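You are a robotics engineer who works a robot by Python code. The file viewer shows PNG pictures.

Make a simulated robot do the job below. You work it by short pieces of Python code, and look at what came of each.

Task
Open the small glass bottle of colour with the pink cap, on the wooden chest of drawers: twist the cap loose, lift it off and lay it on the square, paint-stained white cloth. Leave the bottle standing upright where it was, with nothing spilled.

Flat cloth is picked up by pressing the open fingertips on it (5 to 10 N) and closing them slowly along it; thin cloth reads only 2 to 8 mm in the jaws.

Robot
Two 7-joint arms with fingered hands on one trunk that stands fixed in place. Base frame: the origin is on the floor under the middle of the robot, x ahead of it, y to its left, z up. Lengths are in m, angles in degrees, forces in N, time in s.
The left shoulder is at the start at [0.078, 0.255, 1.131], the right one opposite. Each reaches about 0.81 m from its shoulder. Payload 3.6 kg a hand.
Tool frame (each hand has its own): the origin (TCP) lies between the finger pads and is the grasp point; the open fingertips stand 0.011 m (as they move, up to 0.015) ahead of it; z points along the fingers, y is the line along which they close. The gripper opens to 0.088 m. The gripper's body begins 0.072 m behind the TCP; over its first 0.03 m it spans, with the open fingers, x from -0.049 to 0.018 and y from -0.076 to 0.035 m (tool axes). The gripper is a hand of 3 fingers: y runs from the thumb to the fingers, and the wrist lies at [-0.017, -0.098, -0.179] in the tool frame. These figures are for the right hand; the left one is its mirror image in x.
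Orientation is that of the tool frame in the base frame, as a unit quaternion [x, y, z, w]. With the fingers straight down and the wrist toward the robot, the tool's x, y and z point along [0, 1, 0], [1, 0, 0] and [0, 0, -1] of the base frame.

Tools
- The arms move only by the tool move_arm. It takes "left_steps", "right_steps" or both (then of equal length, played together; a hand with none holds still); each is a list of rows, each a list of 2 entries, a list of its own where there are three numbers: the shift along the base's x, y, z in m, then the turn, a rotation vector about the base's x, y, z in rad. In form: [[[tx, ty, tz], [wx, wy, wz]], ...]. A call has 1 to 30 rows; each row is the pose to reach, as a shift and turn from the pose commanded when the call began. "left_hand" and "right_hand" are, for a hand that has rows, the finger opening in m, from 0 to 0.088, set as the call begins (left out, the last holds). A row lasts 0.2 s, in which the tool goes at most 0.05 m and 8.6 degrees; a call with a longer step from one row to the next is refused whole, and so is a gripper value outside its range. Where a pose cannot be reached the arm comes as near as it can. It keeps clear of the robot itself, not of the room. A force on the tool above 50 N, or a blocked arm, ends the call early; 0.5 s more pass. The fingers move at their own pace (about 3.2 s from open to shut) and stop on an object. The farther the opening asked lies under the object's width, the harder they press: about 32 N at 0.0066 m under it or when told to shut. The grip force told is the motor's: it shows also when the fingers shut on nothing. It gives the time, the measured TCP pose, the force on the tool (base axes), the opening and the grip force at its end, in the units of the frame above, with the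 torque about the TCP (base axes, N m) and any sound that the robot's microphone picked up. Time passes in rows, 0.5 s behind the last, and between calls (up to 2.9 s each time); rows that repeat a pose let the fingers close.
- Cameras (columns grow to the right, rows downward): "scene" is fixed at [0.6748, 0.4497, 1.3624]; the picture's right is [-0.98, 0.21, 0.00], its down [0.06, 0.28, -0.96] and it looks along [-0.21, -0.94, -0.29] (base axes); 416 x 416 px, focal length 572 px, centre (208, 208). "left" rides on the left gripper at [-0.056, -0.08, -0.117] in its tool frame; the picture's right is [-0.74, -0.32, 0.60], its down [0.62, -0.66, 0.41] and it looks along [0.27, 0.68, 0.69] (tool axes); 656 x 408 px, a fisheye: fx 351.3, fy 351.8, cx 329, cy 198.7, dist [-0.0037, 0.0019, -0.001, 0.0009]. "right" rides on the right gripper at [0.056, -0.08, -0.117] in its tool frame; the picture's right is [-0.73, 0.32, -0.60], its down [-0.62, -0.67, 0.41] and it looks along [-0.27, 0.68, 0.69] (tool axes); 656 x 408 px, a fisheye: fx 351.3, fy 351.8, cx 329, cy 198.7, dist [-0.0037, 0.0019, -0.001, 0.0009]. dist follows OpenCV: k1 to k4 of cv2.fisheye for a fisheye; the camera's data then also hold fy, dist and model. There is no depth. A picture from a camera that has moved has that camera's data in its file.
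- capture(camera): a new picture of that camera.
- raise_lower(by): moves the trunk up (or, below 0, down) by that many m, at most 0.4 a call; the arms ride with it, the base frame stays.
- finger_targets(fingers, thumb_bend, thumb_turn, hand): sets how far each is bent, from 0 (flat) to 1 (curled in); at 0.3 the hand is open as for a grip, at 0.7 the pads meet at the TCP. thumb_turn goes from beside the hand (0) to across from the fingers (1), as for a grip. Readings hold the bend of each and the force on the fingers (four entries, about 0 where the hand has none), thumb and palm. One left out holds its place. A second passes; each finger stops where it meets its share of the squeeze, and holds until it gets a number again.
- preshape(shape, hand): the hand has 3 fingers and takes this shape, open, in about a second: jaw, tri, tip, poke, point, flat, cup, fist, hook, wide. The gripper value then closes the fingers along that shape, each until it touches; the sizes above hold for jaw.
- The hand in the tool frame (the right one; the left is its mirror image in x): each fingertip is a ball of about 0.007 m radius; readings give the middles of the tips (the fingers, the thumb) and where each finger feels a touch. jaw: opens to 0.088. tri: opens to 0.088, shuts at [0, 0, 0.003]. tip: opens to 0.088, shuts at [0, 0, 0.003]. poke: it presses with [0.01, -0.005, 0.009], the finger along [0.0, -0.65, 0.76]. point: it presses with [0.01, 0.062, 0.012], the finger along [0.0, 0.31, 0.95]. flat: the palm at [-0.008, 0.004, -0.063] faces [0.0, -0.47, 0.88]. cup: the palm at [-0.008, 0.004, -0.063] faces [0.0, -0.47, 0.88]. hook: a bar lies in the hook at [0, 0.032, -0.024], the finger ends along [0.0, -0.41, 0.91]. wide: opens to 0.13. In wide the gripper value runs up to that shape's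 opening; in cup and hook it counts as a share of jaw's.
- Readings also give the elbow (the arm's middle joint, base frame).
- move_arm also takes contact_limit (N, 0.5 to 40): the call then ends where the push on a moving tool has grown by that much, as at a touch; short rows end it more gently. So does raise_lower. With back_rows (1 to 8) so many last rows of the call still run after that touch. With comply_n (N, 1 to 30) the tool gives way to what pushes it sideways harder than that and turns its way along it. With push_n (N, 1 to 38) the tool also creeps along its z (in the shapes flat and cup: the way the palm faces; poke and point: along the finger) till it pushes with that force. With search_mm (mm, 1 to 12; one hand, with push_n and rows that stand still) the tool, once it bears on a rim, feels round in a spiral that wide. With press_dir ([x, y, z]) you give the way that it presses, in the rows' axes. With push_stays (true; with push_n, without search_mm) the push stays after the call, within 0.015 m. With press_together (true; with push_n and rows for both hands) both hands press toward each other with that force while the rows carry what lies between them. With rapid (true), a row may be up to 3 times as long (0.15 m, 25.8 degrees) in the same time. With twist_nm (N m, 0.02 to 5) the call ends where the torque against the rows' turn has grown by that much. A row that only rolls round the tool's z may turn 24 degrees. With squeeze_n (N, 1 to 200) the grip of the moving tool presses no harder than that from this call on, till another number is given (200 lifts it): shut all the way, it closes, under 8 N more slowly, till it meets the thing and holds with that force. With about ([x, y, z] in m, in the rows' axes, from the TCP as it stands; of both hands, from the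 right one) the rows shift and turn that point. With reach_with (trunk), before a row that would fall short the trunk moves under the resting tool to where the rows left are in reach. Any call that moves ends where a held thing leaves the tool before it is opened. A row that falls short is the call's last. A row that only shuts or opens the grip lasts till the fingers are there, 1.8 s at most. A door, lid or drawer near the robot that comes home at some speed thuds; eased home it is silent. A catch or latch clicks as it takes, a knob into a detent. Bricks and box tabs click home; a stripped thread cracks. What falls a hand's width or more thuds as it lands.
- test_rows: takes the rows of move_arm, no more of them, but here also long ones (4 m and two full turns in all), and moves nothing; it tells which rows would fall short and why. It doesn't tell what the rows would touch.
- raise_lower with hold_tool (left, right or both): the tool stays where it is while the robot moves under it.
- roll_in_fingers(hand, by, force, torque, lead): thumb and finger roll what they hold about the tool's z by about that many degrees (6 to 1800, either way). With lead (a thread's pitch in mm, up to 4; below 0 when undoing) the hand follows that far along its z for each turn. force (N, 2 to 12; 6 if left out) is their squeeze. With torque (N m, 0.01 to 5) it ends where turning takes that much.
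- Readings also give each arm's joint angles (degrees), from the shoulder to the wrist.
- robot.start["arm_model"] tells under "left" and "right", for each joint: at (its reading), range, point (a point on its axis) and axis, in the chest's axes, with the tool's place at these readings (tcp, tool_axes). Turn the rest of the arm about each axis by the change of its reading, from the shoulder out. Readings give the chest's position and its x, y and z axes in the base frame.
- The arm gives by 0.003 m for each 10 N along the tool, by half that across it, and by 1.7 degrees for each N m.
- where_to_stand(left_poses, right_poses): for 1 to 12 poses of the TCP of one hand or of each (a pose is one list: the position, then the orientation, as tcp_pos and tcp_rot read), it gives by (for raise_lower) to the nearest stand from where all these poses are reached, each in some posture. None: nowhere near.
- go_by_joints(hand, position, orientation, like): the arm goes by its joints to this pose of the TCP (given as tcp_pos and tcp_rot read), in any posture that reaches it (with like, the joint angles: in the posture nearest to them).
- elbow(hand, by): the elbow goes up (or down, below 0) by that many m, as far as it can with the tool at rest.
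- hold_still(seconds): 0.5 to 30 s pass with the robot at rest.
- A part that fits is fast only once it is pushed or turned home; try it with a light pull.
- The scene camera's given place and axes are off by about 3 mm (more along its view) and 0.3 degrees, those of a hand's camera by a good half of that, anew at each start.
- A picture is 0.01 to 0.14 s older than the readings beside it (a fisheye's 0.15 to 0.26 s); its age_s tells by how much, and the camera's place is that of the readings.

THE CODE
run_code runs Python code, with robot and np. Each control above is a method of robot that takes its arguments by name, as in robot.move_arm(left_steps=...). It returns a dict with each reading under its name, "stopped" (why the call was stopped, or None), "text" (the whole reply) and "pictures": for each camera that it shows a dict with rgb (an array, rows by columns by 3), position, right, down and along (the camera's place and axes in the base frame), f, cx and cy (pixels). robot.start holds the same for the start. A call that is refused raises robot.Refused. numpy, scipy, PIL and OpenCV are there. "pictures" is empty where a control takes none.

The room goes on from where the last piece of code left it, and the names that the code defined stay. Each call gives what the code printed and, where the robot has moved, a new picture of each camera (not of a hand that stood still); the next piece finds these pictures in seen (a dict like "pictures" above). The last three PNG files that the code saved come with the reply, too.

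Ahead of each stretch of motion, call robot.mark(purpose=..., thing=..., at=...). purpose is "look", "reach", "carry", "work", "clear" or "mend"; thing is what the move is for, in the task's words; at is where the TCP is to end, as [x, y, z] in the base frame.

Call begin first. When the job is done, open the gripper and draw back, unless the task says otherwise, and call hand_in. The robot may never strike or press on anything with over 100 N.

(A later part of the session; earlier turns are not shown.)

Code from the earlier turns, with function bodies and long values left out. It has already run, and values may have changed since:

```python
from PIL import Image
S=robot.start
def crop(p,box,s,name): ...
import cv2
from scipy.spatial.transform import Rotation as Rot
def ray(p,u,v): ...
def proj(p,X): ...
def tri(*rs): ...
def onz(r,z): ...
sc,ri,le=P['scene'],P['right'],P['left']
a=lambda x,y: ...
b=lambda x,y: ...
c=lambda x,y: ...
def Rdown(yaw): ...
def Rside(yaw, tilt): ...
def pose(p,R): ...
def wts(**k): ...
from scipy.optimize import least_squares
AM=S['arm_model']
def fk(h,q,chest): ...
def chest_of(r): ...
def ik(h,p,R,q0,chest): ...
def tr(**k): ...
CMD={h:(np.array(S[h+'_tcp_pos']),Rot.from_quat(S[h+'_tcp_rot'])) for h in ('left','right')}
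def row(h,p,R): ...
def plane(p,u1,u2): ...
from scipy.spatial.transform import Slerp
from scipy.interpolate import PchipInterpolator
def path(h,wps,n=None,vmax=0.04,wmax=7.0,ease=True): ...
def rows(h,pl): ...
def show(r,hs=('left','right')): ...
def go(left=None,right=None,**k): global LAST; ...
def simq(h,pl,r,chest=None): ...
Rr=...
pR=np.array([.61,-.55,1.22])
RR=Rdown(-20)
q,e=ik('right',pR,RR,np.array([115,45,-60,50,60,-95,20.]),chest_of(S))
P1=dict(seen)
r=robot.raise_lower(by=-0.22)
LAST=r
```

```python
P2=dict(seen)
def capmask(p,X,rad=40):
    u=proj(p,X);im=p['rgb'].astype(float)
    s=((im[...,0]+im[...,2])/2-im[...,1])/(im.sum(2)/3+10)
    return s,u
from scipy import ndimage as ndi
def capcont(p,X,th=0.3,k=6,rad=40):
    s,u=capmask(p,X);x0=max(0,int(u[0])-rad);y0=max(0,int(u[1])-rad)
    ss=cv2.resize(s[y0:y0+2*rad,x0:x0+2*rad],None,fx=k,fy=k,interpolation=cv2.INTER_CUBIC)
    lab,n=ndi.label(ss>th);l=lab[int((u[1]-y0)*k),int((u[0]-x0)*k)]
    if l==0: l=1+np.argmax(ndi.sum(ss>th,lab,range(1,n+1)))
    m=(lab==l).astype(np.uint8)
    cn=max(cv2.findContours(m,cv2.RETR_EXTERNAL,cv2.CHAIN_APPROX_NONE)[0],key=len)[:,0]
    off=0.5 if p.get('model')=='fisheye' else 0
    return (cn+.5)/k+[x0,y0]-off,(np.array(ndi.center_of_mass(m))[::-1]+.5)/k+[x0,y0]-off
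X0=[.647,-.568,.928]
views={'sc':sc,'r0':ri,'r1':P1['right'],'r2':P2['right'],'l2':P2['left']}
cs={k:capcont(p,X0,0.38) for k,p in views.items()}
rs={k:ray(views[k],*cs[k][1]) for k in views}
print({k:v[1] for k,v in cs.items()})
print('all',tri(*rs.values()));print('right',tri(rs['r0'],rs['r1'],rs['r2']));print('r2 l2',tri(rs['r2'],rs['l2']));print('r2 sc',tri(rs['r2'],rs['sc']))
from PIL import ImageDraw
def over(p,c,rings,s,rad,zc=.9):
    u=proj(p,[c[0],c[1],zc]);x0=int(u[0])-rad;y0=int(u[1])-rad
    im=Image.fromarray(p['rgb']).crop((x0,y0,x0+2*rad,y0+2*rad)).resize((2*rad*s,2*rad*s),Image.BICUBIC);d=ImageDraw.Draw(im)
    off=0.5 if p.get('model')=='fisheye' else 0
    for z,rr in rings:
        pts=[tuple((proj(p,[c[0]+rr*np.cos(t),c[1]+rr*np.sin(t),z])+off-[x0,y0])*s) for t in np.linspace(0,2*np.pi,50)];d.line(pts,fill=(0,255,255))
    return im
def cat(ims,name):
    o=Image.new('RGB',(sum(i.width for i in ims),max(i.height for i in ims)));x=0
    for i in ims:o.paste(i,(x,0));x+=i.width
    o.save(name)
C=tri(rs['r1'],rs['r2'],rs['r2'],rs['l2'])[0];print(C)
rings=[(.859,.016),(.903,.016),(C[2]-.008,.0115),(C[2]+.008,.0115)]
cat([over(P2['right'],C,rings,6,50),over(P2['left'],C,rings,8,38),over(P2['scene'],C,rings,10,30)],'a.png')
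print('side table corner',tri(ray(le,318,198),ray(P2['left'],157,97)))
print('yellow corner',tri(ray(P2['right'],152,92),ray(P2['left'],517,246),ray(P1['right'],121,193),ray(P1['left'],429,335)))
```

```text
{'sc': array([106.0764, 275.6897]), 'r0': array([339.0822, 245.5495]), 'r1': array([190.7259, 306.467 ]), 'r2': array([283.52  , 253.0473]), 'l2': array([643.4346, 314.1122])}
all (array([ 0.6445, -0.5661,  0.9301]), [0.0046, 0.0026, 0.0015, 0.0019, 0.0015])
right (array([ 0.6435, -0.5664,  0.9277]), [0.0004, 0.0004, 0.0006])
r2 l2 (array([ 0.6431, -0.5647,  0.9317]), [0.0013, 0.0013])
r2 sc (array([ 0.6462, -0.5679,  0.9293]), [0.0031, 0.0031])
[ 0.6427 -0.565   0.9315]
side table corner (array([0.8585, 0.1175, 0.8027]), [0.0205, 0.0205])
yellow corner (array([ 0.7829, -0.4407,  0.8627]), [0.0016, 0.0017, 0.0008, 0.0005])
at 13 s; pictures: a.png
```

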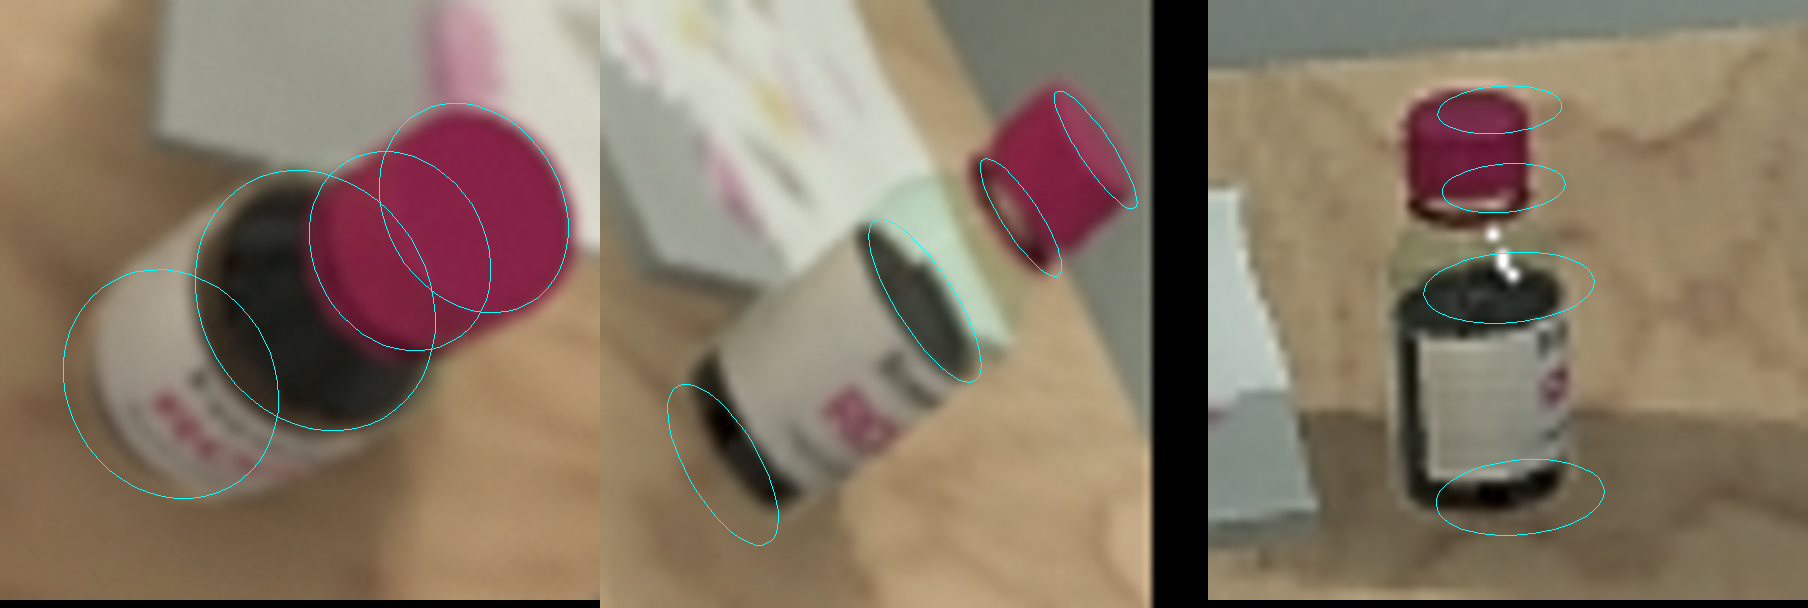

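```python
crop(P2['left'],(0,20,200,220),5,'a.png');crop(le,(240,170,440,408),5,'b.png');crop(ri,(0,0,160,100),6,'c.png')
```

```text
at 13 s; pictures: a.png, b.png, c.png
```

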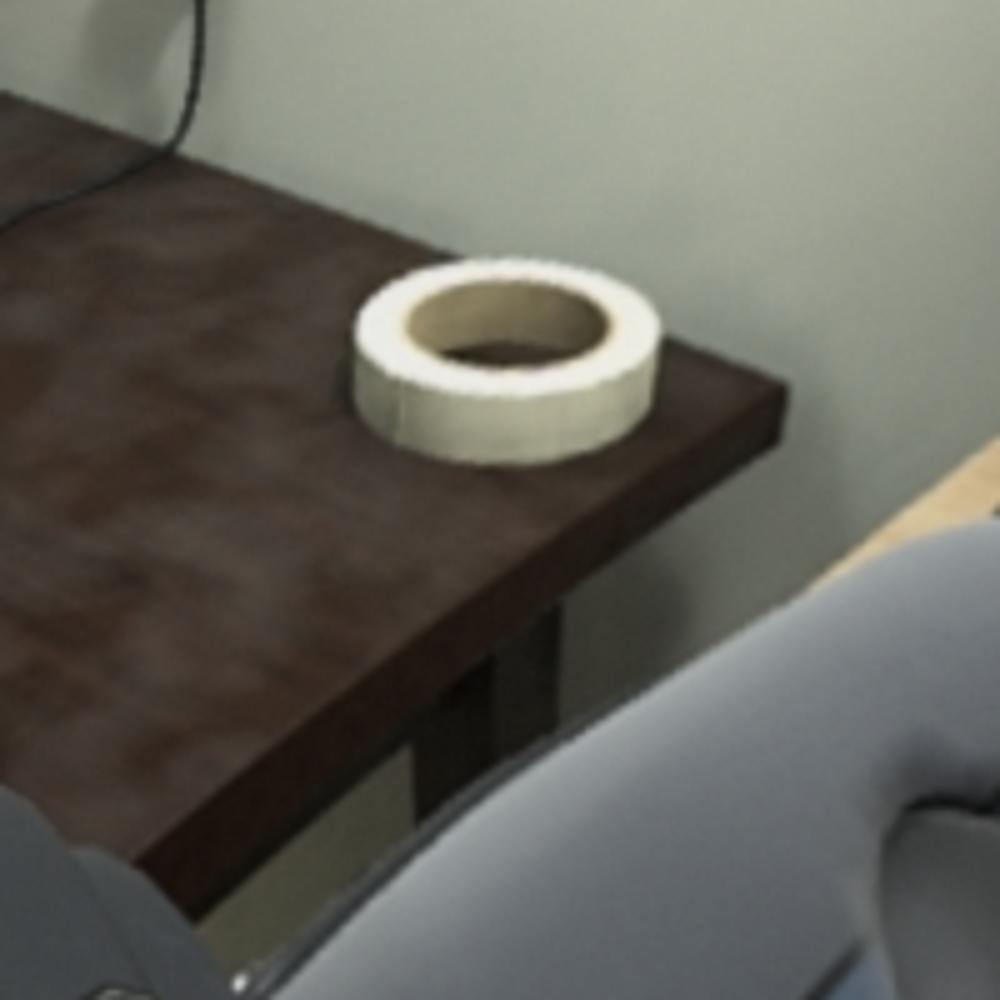

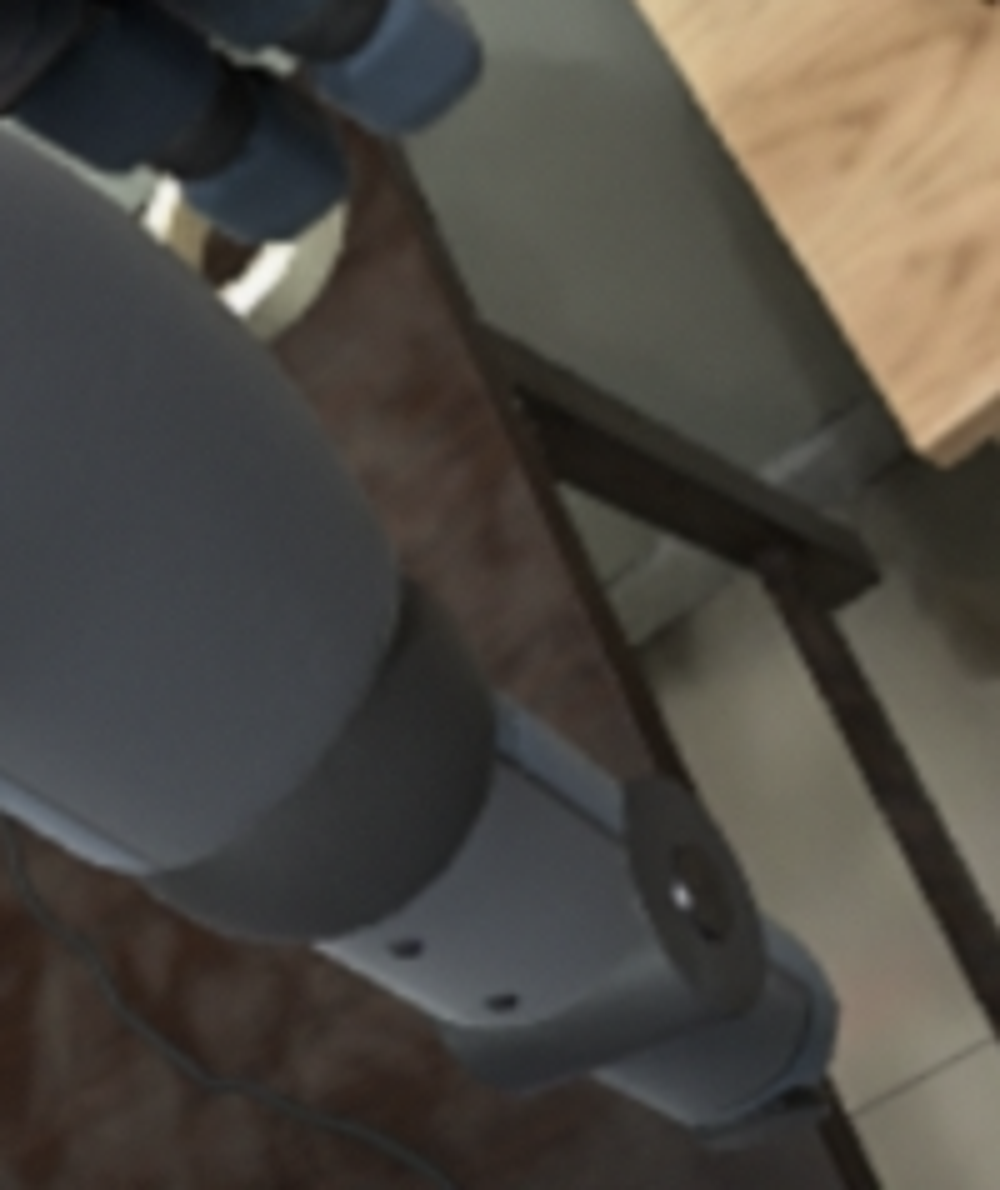

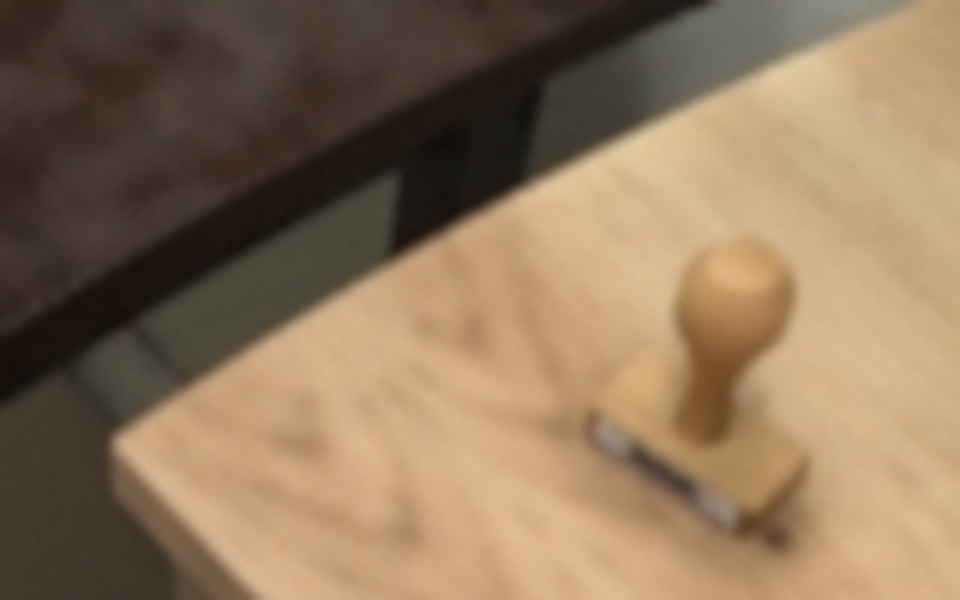

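```python
n,o=plane(P2['left'],(788/5-.5,20+386/5-.5),(140/5-.5,20+860/5-.5))
for u in ((240+385/5,170+150/5),(240+640/5,170+750/5),(240+850/5,170+1185/5)):
    oo,d=ray(le,*u);print(oo+d*((o-oo)@n)/(d@n))
for u in ((0,345/6),(620/6,0)):
    oo,d=ray(ri,*u);print(oo+d*((o-oo)@n)/(d@n))
for h in CMD: CMD[h]=(np.array(LAST[h+'_tcp_pos']),Rot.from_quat(LAST[h+'_tcp_rot']))
ch=chest_of(LAST)
def ike(h,p,R,q0,chest,ez):
    rg=np.array(AM[h]['range'])
    def f(q):
        pp,RR,pt=fk(h,q,chest)
        return np.r_[(pp-p)*1000,Rot.from_matrix(RR@R.as_matrix().T).as_rotvec()*200,(pt[3][2]-ez)*50,(q-q0)*0.001]
    s=least_squares(f,np.clip(q0,rg[:,0]+.1,rg[:,1]-.1),bounds=(rg[:,0],rg[:,1]))
    return s.x,np.linalg.norm(s.fun[:6])
for W,yaw in (([.605,-.26,.887],-62),([.62,-.26,.887],-70),([.61,-.28,.887],-75)):
    q=np.array(LAST['left_joint angles']);print(W,yaw)
    for ez in (.78,.82,.86,.9,.94):
        q,e=ike('left',np.array(W),Rside(yaw,25),q,ch,ez);pt=fk('left',q,ch)[2];print(ez,q.round(0),round(e,1),pt[3].round(3),pt[5].round(3))
    print(tr(left_steps=rows('left',path('left',[(W,Rside(yaw,25))]))))
print(tr(left_steps=[[[0,0,0],[0,0,0]]],right_steps=[[[0,0,0],[0,0,0]]]))
for h in CMD: print(CMD[h][0]+CMD[h][1].apply(LAST[h+'_fingertips']))
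```

```text
[0.8926 0.1587 0.7502]
[0.579  0.1693 0.737 ]
[0.3968 0.1625 0.7426]
[0.5769 0.1188 0.7882]
[0.9394 0.1987 0.71  ]
[0.605, -0.26, 0.887] -62
0.78 [ 95. -23. -67.  82.   2. -85. 134.] 0.4 [0.441 0.109 0.83 ] [ 0.439 -0.156  0.947]
0.82 [ 96. -23. -67.  82.   2. -85. 134.] 0.1 [0.442 0.109 0.831] [ 0.439 -0.156  0.947]
0.86 [103. -21. -73.  82.   9. -84. 142.] 0.0 [0.453 0.119 0.86 ] [ 0.439 -0.156  0.947]
0.9 [112. -19. -80.  82.  18. -82. 151.] 0.0 [0.461 0.128 0.9  ] [ 0.439 -0.156  0.947]
0.94 [120. -18. -88.  82.  27. -79. 159.] 0.0 [0.461 0.132 0.94 ] [ 0.439 -0.156  0.947]
every row is in reach
left fingertips at the last pose, as now bent (base frame): [[0.648, -0.245, 0.895], [0.644, -0.237, 0.877], [0.566, -0.281, 0.887]]
[0.62, -0.26, 0.887] -70
0.78 [ 88. -23. -57.  82.   0. -76. 119.] 0.1 [0.431 0.111 0.798] [ 0.47  -0.134  0.947]
0.82 [ 94. -20. -63.  82.   6. -76. 126.] 0.0 [0.446 0.124 0.82 ] [ 0.47  -0.134  0.947]
0.86 [103. -16. -72.  82.  14. -74. 137.] 0.0 [0.463 0.141 0.86 ] [ 0.47  -0.134  0.947]
0.9 [112. -14. -80.  82.  22. -71. 146.] 0.0 [0.47  0.151 0.9  ] [ 0.47  -0.134  0.947]
0.94 [120. -13. -88.  82.  28. -67. 155.] 0.0 [0.47  0.155 0.94 ] [ 0.47  -0.134  0.947]
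every row is in reach
left fingertips at the last pose, as now bent (base frame): [[0.665, -0.251, 0.895], [0.662, -0.243, 0.877], [0.578, -0.276, 0.887]]
[0.61, -0.28, 0.887] -75
0.78 [ 90. -23. -60.  80.   6. -72. 119.] 0.2 [0.435 0.11  0.809] [ 0.472 -0.142  0.947]
0.82 [ 93. -22. -62.  80.   8. -71. 123.] 0.0 [0.442 0.116 0.82 ] [ 0.472 -0.142  0.947]
0.86 [103. -18. -72.  80.  16. -69. 134.] 0.0 [0.46  0.134 0.86 ] [ 0.472 -0.142  0.947]
0.9 [112. -16. -80.  80.  23. -66. 143.] 0.0 [0.468 0.144 0.9  ] [ 0.472 -0.142  0.947]
0.94 [120. -15. -89.  80.  29. -62. 152.] 0.0 [0.467 0.148 0.94 ] [ 0.472 -0.142  0.947]
every row is in reach
left fingertips at the last pose, as now bent (base frame): [[0.655, -0.275, 0.895], [0.653, -0.267, 0.877], [0.567, -0.292, 0.887]]
every row is in reach
left fingertips at the last pose, as now bent (base frame): [[0.588, -0.154, 0.953], [0.584, -0.146, 0.935], [0.506, -0.191, 0.945]]
right fingertips at the last pose, as now bent (base frame): [[0.661, -0.558, 0.997], [0.654, -0.577, 0.997], [0.561, -0.532, 0.999]]
[[ 0.5873 -0.1559  0.9517]
 [ 0.5835 -0.1468  0.9346]
 [ 0.5065 -0.1921  0.9441]]
[[ 0.6602 -0.5569  0.998 ]
 [ 0.6534 -0.5755  0.9979]
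 [ 0.5602 -0.5318  0.9996]]
at 13 s; pictures: scene
```

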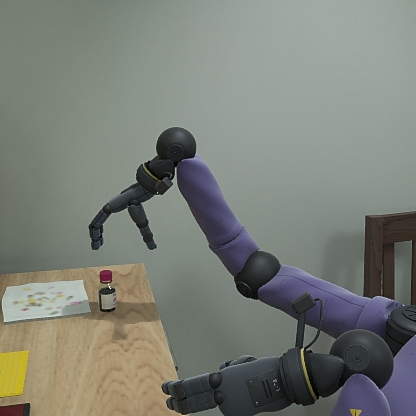

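```python
CMD['right']=(np.array([.6097,-.55,1.0]),Rdown(-20))
robot.mark(purpose='reach',thing='pink cap of the small glass bottle',at=[.644,-.566,.935])
r=go(right=path('right',[([.644,-.566,.96],Rdown(-20))],n=6),right_hand=0.05)
```

```text
t 15.0 stopped None
left {'tcp_pos': [0.5451, -0.1692, 0.9445], 'tcp_rot': [0.438, 0.733, -0.267, 0.446], 'force': [0.0, 0.9, -0.5], 'moment': [0.0, -0.03, 0.0], 'grip_width': 0.0743, 'grip_force': 0.1, 'shape': 'jaw', 'bend': [0.36, 0.37, 0.98], 'finger forces': [0.1, 0.1, 0.0, 0.0, 0.1, 0.0], 'fingertips': [[-0.0099, 0.0438, 0.0043], [0.0098, 0.0447, 0.0034], [-0.0004, -0.0445, 0.002]], 'joint angles': [84.5, -23.8, -51.6, 109.4, -7.5, -108.4, 111.4], 'elbow': [0.4213, 0.1091, 0.7871]}
right {'tcp_pos': [0.644, -0.567, 0.96], 'tcp_rot': [0.821, 0.571, -0.001, -0.001], 'force': [-0.8, 0.0, -0.4], 'moment': [-0.04, 0.02, 0.0], 'grip_width': 0.0497, 'grip_force': 0.1, 'shape': 'tip', 'bend': [0.47, 0.47, 1.0], 'finger forces': [0.0, 0.1, 0.1, 0.1, 0.0, 0.1], 'fingertips': [[0.0097, 0.0314, 0.0027], [-0.0099, 0.0324, 0.0027], [0.0003, -0.0325, 0.0034]], 'joint angles': [111.3, 56.8, -29.4, 69.4, 48.3, -106.3, 10.2], 'elbow': [0.3527, -0.5073, 0.9249]}
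  | right joints allow a turn about the tool's z of: [100.0, -50.0]
  | trunk travel left (down, up): [-0.055, 0.702]
  | chest position: [0.1594, -0.001, 0.9121]
  | chest axes: [[0.9148, 0.0008, -0.4039], [0.0, 1.0, 0.0019], [0.4039, -0.0017, 0.9148]]
at 15 s; pictures: scene, right
```

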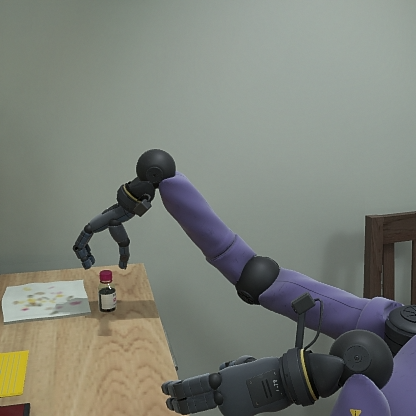

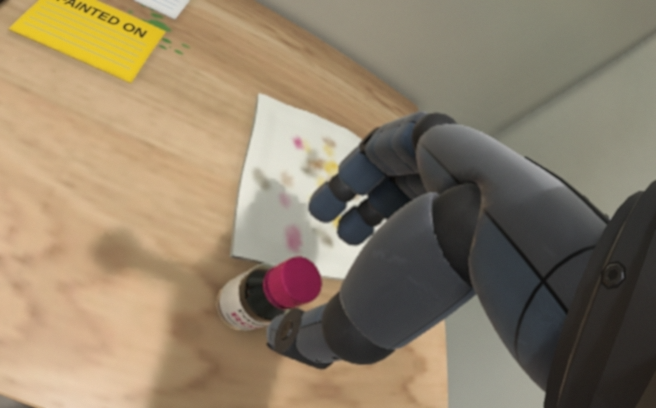

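```python
P3=dict(seen)
def tips(r,h): return np.array(r[h+'_tcp_pos'])+Rot.from_quat(r[h+'_tcp_rot']).apply(r[h+'_fingertips'])
def over2(p,c,rings,s,rad,zc,pts=()):
    im=over(p,c,rings,s,rad,zc);u=proj(p,[c[0],c[1],zc]);x0=int(u[0])-rad;y0=int(u[1])-rad;d=ImageDraw.Draw(im)
    off=0.5 if p.get('model')=='fisheye' else 0
    for X in pts:
        v=(proj(p,X)+off-[x0,y0])*s;rr=.007/np.linalg.norm(X-p['position'])*p['f']*s
        d.ellipse([v[0]-rr,v[1]-rr,v[0]+rr,v[1]+rr],outline=(255,255,0))
    return im
views['r3']=P3['right'];cs['r3']=capcont(P3['right'],X0,.38,rad=50);rs['r3']=ray(P3['right'],*cs['r3'][1])
print(tri(rs['r0'],rs['r1'],rs['r2'],rs['r3']),tri(rs['r2'],rs['r3']),tri(rs['r3'],rs['l2']),tri(rs['r3'],rs['sc']))
C=np.array([.644,-.566]);rings=[(.861,.016),(.908,.016),(.923,.0115),(.938,.0115)]
cat([over2(P3['right'],C,rings,5,100,.945,tips(r,'right')),over2(P3['scene'],C,rings,12,42,.92,tips(r,'right'))],'a.png')
```

```text
(array([ 0.6439, -0.5667,  0.9282]), [0.0011, 0.0008, 0.0005, 0.0021]) (array([ 0.6502, -0.5747,  0.9151]), [0.001, 0.001]) (array([ 0.6449, -0.5665,  0.9314]), [0.0004, 0.0004]) (array([ 0.6471, -0.5683,  0.9301]), [0.0019, 0.0019])
at 15 s; pictures: none, as the robot has not moved
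```

View /workdir/runs/start0/a.png

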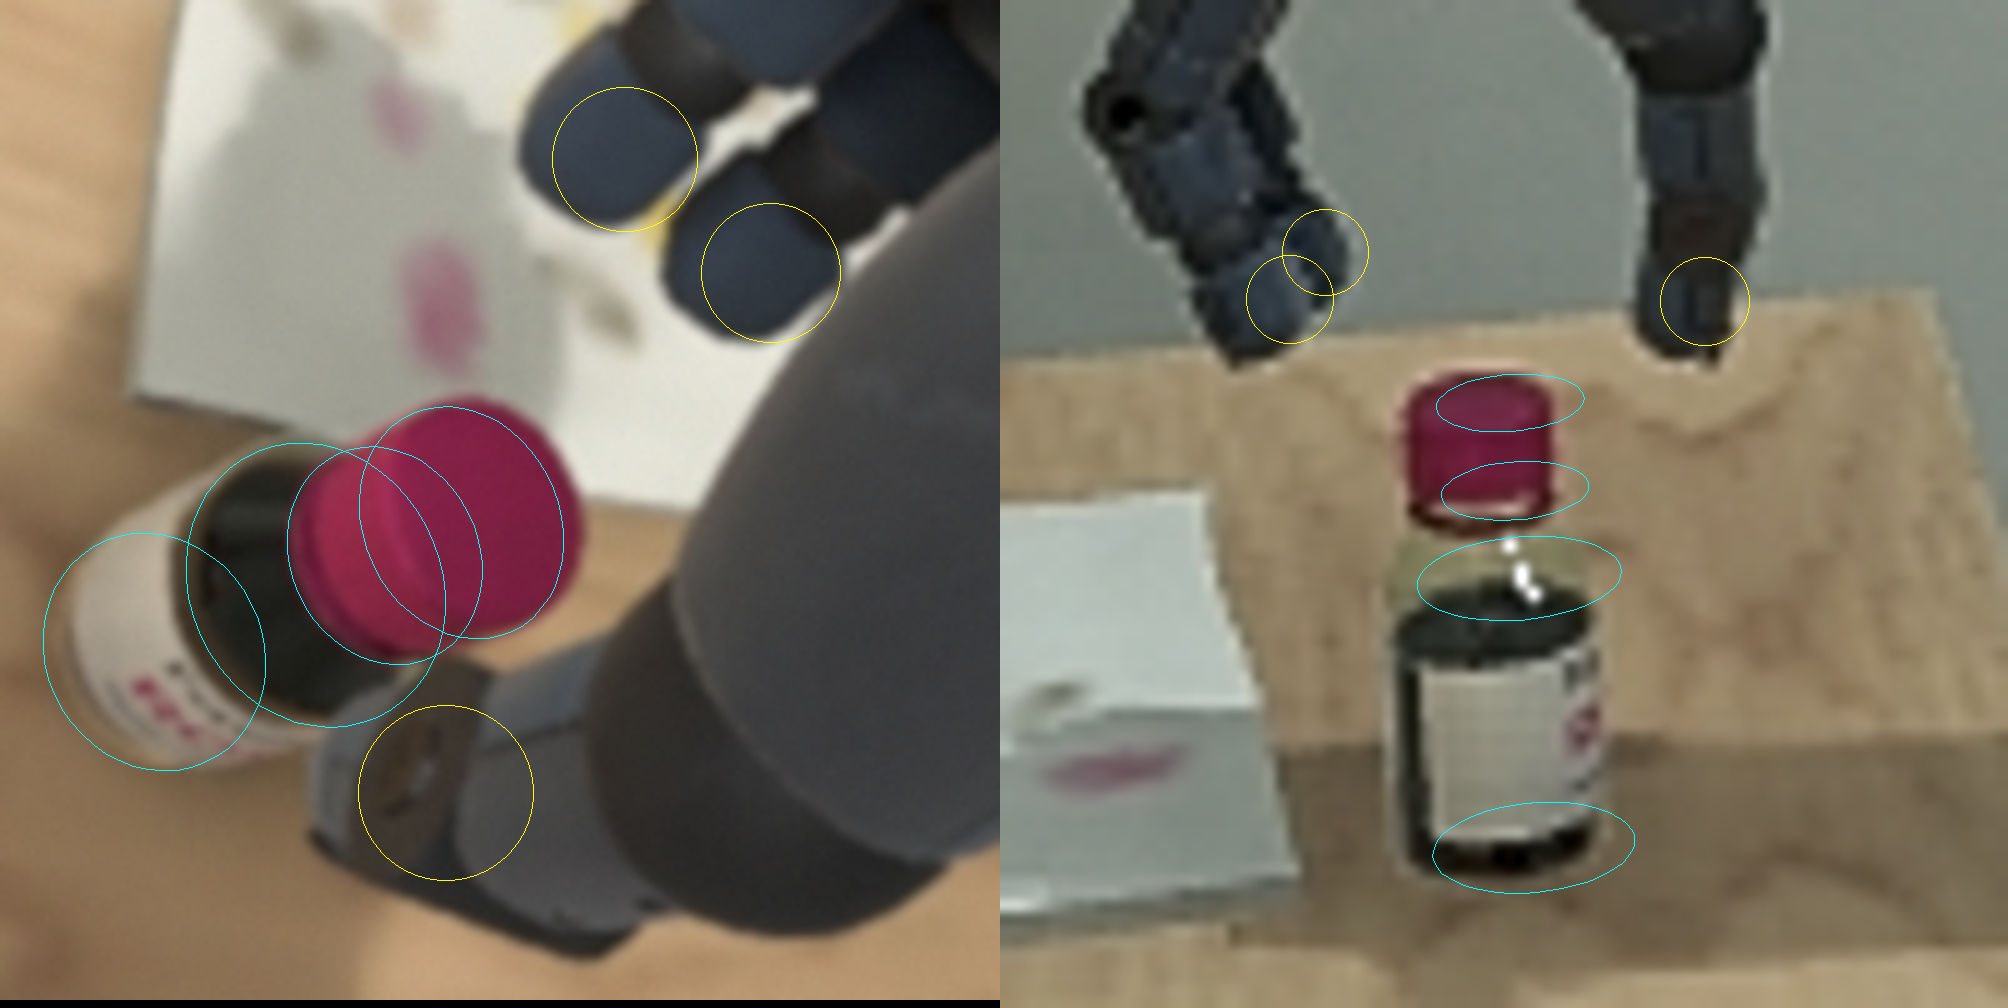

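```python
robot.mark(purpose='reach',thing='pink cap of the small glass bottle',at=[.645,-.5675,.936])
r=go(right=path('right',[([.645,-.5665,.936],Rdown(-20))],n=4),right_hand=0.036)
r=go(right=[CMD['right']],right_hand=0.0,squeeze_n=14)
```

```text
t 16.3 stopped None
left {'tcp_pos': [0.5451, -0.1691, 0.9444], 'tcp_rot': [0.438, 0.733, -0.267, 0.446], 'force': [0.3, 0.4, 0.3], 'moment': [-0.03, -0.02, 0.02], 'grip_width': 0.0743, 'grip_force': 0.1, 'shape': 'jaw', 'bend': [0.36, 0.37, 0.98], 'finger forces': [0.0, 0.0, 0.0, 0.1, 0.0, 0.0], 'fingertips': [[-0.0099, 0.0438, 0.0043], [0.0098, 0.0447, 0.0034], [-0.0004, -0.0445, 0.002]], 'joint angles': [84.5, -23.8, -51.6, 109.4, -7.5, -108.4, 111.4], 'elbow': [0.4213, 0.1091, 0.7871]}
right {'tcp_pos': [0.6457, -0.5665, 0.9362], 'tcp_rot': [0.82, 0.572, -0.001, -0.001], 'force': [0.7, 0.8, 0.2], 'moment': [-0.03, 0.03, 0.01], 'grip_width': 0.0345, 'grip_force': 0.0, 'shape': 'tip', 'bend': [0.54, 0.54, 1.0], 'finger forces': [0.0, 0.0, 0.1, 0.0, 0.0, 0.1], 'fingertips': [[0.0099, 0.0252, 0.004], [-0.01, 0.026, 0.0041], [-0.0004, -0.0259, 0.002]], 'joint angles': [105.9, 58.7, -27.8, 72.8, 49.9, -104.0, 12.0], 'elbow': [0.3474, -0.5132, 0.9111]}
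  | right joints allow a turn about the tool's z of: [100.0, -60.0]
  | trunk travel left (down, up): [-0.055, 0.702]
  | chest position: [0.1594, -0.001, 0.9121]
  | chest axes: [[0.9148, 0.0008, -0.4039], [0.0, 1.0, 0.0019], [0.4039, -0.0017, 0.9148]]
t 18.6 stopped None
left {'tcp_pos': [0.5451, -0.1692, 0.9444], 'tcp_rot': [0.438, 0.733, -0.267, 0.446], 'force': [0.0, -0.1, -0.3], 'mean force': [0.08, 0.0, -0.02], 'moment': [-0.04, -0.02, 0.01], 'grip_width': 0.0743, 'grip_force': 0.1, 'shape': 'jaw', 'bend': [0.36, 0.37, 0.98], 'finger forces': [0.0, 0.0, 0.0, 0.1, 0.0, 0.0], 'fingertips': [[-0.0099, 0.0438, 0.0043], [0.0098, 0.0447, 0.0034], [-0.0004, -0.0445, 0.002]], 'joint angles': [84.5, -23.8, -51.6, 109.4, -7.5, -108.4, 111.4], 'elbow': [0.4213, 0.1091, 0.7871]}
right {'tcp_pos': [0.6456, -0.5665, 0.9362], 'tcp_rot': [0.821, 0.571, -0.001, -0.001], 'force': [0.5, -0.4, -0.2], 'mean force': [0.05, -0.13, 0.25], 'moment': [0.01, 0.01, 0.02], 'grip_width': 0.0126, 'grip_force': 10.2, 'shape': 'tip', 'bend': [0.66, 0.61, 1.0], 'finger forces': [1.9, 10.9, 0.0, 0.0, 12.3, 0.1], 'fingertips': [[0.01, 0.0109, 0.0039], [-0.0095, 0.0111, 0.004], [0.0017, -0.0194, 0.0032]], 'touch': [[0.0055, 0.0075, 0.0034], [-0.007, 0.0076, 0.0034], [0.0014, -0.0141, 0.0026]], 'joint angles': [105.9, 58.7, -27.8, 72.8, 49.9, -104.1, 12.0], 'elbow': [0.3474, -0.5132, 0.9111]}
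  | right joints allow a turn about the tool's z of: [100.0, -60.0]
  | trunk travel left (down, up): [-0.055, 0.702]
  | chest position: [0.1594, -0.0011, 0.9121]
  | chest axes: [[0.9148, 0.0008, -0.4039], [0.0, 1.0, 0.0019], [0.4039, -0.0018, 0.9148]]
at 19 s; pictures: scene, right
```

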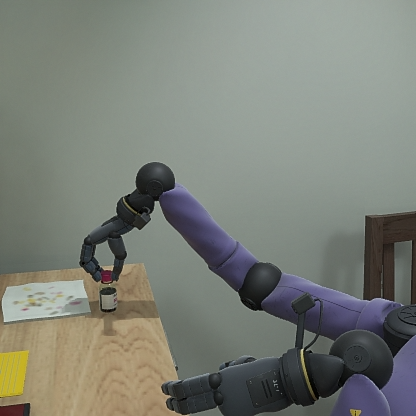

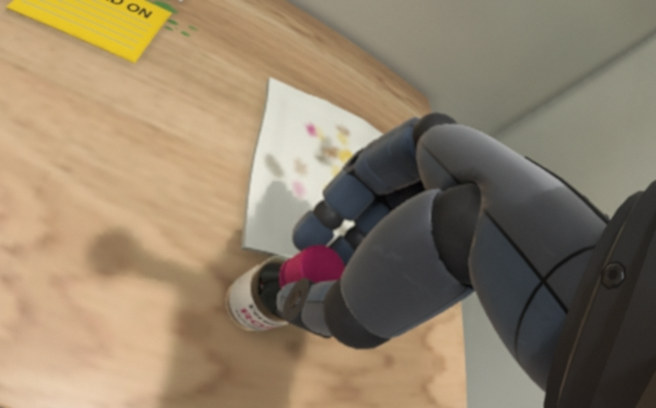

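```python
P4=dict(seen);G0=r
def circ(T):
    T=np.array(T)[:,:2];A=np.c_[2*T,np.ones(len(T))];s=np.linalg.lstsq(A,(T**2).sum(1),rcond=None)[0];return s[:2],np.sqrt(s[2]+s[:2]@s[:2])
cc,rr=circ(r['right_touch']);print(cc,rr)
def tool2base(r,h,v): return np.array(r[h+'_tcp_pos'])+Rot.from_quat(r[h+'_tcp_rot']).apply(v)
HOME=tool2base(r,'right',[cc[0],cc[1],0]);print('HOME',HOME)
def cr(p,box,s):
    im=Image.fromarray(p['rgb']).crop(box);return im.resize((im.width*s,im.height*s),Image.BICUBIC)
rings=[(.862,.016),(.908,.016),(.9245,.0118),(.9395,.0118)]
cat([over(P3['scene'],[.649,-.5675],rings,12,28),over(P4['scene'],[.649,-.5675],rings,12,28),over(P4['right'],HOME,rings,5,68)],'d.png')
W=np.array([.605,-.26]);ch=chest_of(LAST)
for yw in (-60,-40,-20,0,20,45,65,85):
    q,e=ik('right',np.r_[W,.936],Rdown(yw),np.array(LAST['right_joint angles']),ch);q2,e2=ik('right',np.r_[W,.97],Rdown(yw),q,ch)
    print(yw,q.round(0),round(e,1),fk('right',q,ch)[2][3].round(3),q2.round(0),round(e2,1))
    A=path('right',[([.64,-.55,.955],Rdown(-20)),([.608,-.28,.955],Rdown(yw)),([.605,-.26,.936],Rdown(yw))],n=24)
    B=path('left',[([.605,-.26,.887],Rside(-62,25))],n=24)
    print('   ',tr(right_steps=rows('right',A),left_steps=rows('left',B)).split('fingertips')[0])
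```

```text
[-0.0008 -0.0025] 0.011824701642684827
HOME [ 0.643  -0.5664  0.9362]
-60 [ 151.   38. -100.  101.   87. -115.  112.] 0.0 [ 0.387 -0.423  1.062] [ 156.   36. -103.   96.   90. -115.  108.] 0.0
    every row is in reach
left 
-40 [ 139.   44.  -83.  107.   77. -115.   93.] 0.0 [ 0.394 -0.45   1.014] [ 145.   42.  -85.  102.   80. -115.   90.] 0.0
    every row is in reach
left 
-20 [ 123.   46.  -60.  110.   69. -115.   71.] 0.0 [ 0.404 -0.462  0.957] [ 130.   45.  -64.  105.   73. -115.   69.] 0.0
    every row is in reach
left 
0 [ 109.   43.  -40.  110.   66. -115.   48.] 0.0 [ 0.415 -0.455  0.907] [ 116.   43.  -44.  105.   70. -115.   47.] 0.0
    every row is in reach
left 
20 [ 102.   41.  -29.  106.   71. -112.   27.] 0.0 [ 0.419 -0.449  0.882] [ 108.   39.  -30.  102.   72. -115.   26.] 0.0
    every row is in reach
left 
45 [ 101.   40.  -26.   98.   82. -109.    3.] 0.0 [ 0.421 -0.446  0.877] [ 107.   38.  -27.   94.   83. -112.    3.] 0.0
    every row is in reach
left 
65 [ 101.   36.  -23.   90.   89. -113.  -16.] 0.0 [ 0.433 -0.43   0.876] [ 108.   35.  -25.   85.   90. -115.  -16.] 0.0
    every row is in reach
left 
85 [ 106.   36.  -30.   80.  100. -115.  -34.] 0.0 [ 0.437 -0.426  0.895] [ 113.   36.  -35.   75.  103. -115.  -35.] 0.0
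    every row is in reach
left
at 19 s; pictures: scene
```

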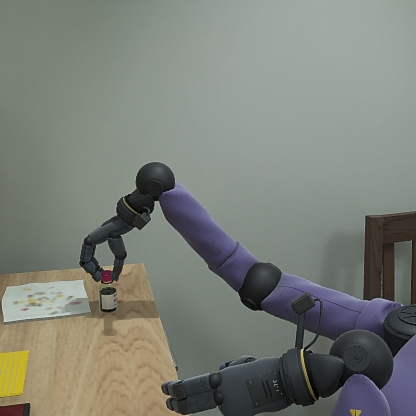

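View /workdir/runs/start0/d.png

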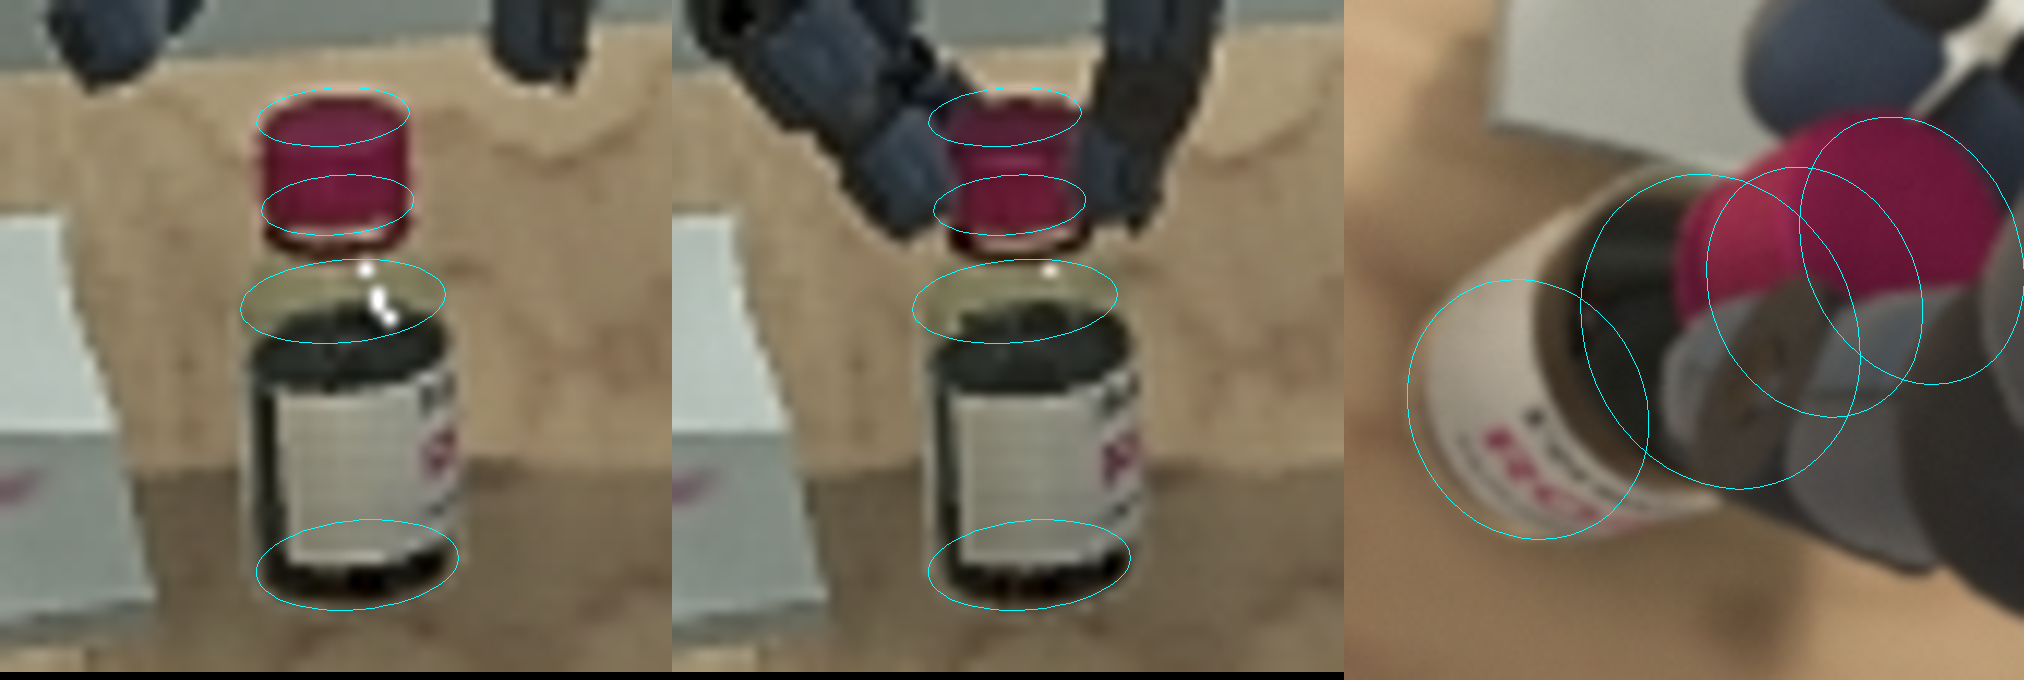

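```python
def show(r,hs=('left','right')):
    print('t',r['time'],'stopped',r['stopped'])
    for h in hs: print(h,{k[len(h)+1:]:r[k] for k in r if k.startswith(h+'_') and not k.endswith(('shape',))})
    for l in r['text'].split('\n'):
        if not l.startswith(('left_','right_','time','chest axes','trunk travel')): print('  |',l)
W=np.array([.612,-.265]);off=np.array([cc[0],cc[1],0])
def overW(z,yw,c=W): return (np.r_[c,z]-Rdown(yw).apply(off),Rdown(yw))
CMD['left']=(np.array([.545,-.169,.945]),Rside(-62,27))
A=path('right',[([.6435,-.556,.952],Rdown(-18)),overW(.954,36,W+[.006,-.018]),overW(.941,40)],n=18)
B=path('left',[(np.r_[W,.8885],Rside(-62,26))],n=13);B+=[B[-1]]*5
print(tr(right_steps=rows('right',A),left_steps=rows('left',B)))
robot.mark(purpose='carry',thing='small glass bottle, to where the left hand can hold it',at=overW(.936,40)[0].tolist())
r=go(right=A,left=B,squeeze_n=20)
```

```text
every row is in reach
left fingertips at the last pose, as now bent (base frame): [[0.655, -0.25, 0.897], [0.651, -0.242, 0.879], [0.573, -0.287, 0.888]]
right fingertips at the last pose, as now bent (base frame): [[0.616, -0.248, 0.937], [0.629, -0.263, 0.937], [0.598, -0.273, 0.938]]
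t 23.2 stopped None
left {'tcp_pos': [0.6123, -0.2643, 0.8884], 'tcp_rot': [0.436, 0.728, -0.27, 0.455], 'force': [-0.9, 0.3, -0.2], 'moment': [-0.01, 0.01, 0.02], 'grip_width': 0.0743, 'grip_force': 0.0, 'bend': [0.36, 0.37, 0.98], 'finger forces': [0.0, 0.0, 0.0, 0.0, 0.1, 0.0], 'fingertips': [[-0.0099, 0.0438, 0.0043], [0.0098, 0.0447, 0.0034], [-0.0004, -0.0445, 0.002]], 'joint angles': [101.0, -22.4, -69.8, 80.1, 7.3, -84.8, 137.7], 'elbow': [0.4447, 0.1115, 0.8561]}
right {'tcp_pos': [0.6149, -0.2622, 0.9423], 'tcp_rot': [0.425, 0.905, 0.0, -0.003], 'force': [0.2, 0.5, -1.2], 'moment': [0.02, -0.01, 0.0], 'grip_width': 0.0105, 'grip_force': 20.0, 'bend': [0.66, 0.61, 1.0], 'finger forces': [2.2, 19.1, 0.0, 0.1, 20.7, 0.0], 'fingertips': [[0.01, 0.0109, 0.0039], [-0.0095, 0.0111, 0.004], [0.0003, -0.019, 0.0026]], 'touch': [[0.0067, 0.007, 0.0035], [-0.007, 0.008, 0.004], [-0.0003, -0.014, 0.0024]], 'joint angles': [109.3, 47.2, -39.8, 97.9, 87.2, -100.5, 8.0], 'elbow': [0.3971, -0.4713, 0.9133]}
  | left joints allow a turn about the tool's z of: [230.0, -30.0]
  | right joints allow a turn about the tool's z of: [160.0, -80.0]
  | chest position: [0.1596, -0.0008, 0.9122]
at 23 s; pictures: scene, right, left
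```

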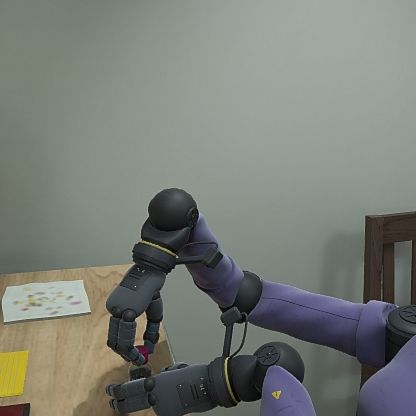

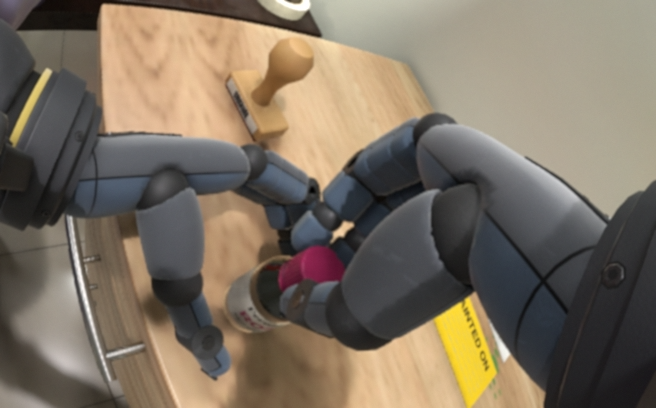

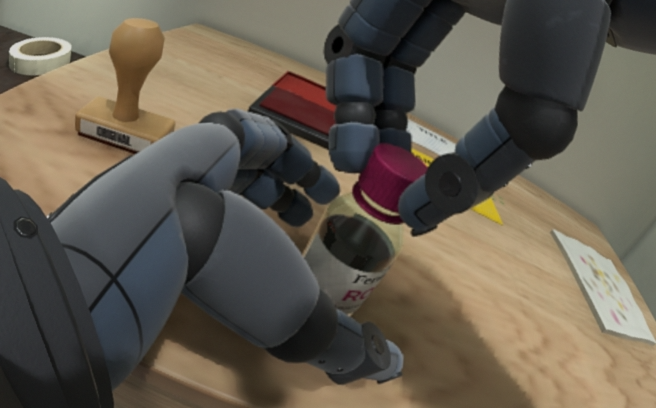

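```python
P5=dict(seen);cc,rr=circ(r['right_touch']);Cb=tool2base(r,'right',[cc[0],cc[1],0]);print(cc,rr,Cb)
rg=[(z+.006,q) for z,q in rings]
cat([over2(P5['left'],Cb,rg,4,125,.905,np.r_[tips(r,'left'),tips(r,'right')]),over(P5['right'],Cb,rg,5,68,.906)],'e.png')
print('in left tool',Rot.from_quat(r['left_tcp_rot']).inv().apply(np.r_[Cb[:2],.8884]-r['left_tcp_pos']))
```

```text
[-0.0009 -0.0021] 0.011864379466339739 [ 0.6138 -0.2642  0.9423]
in left tool [-0.0003  0.0013  0.0006]
at 23 s; pictures: e.png
```

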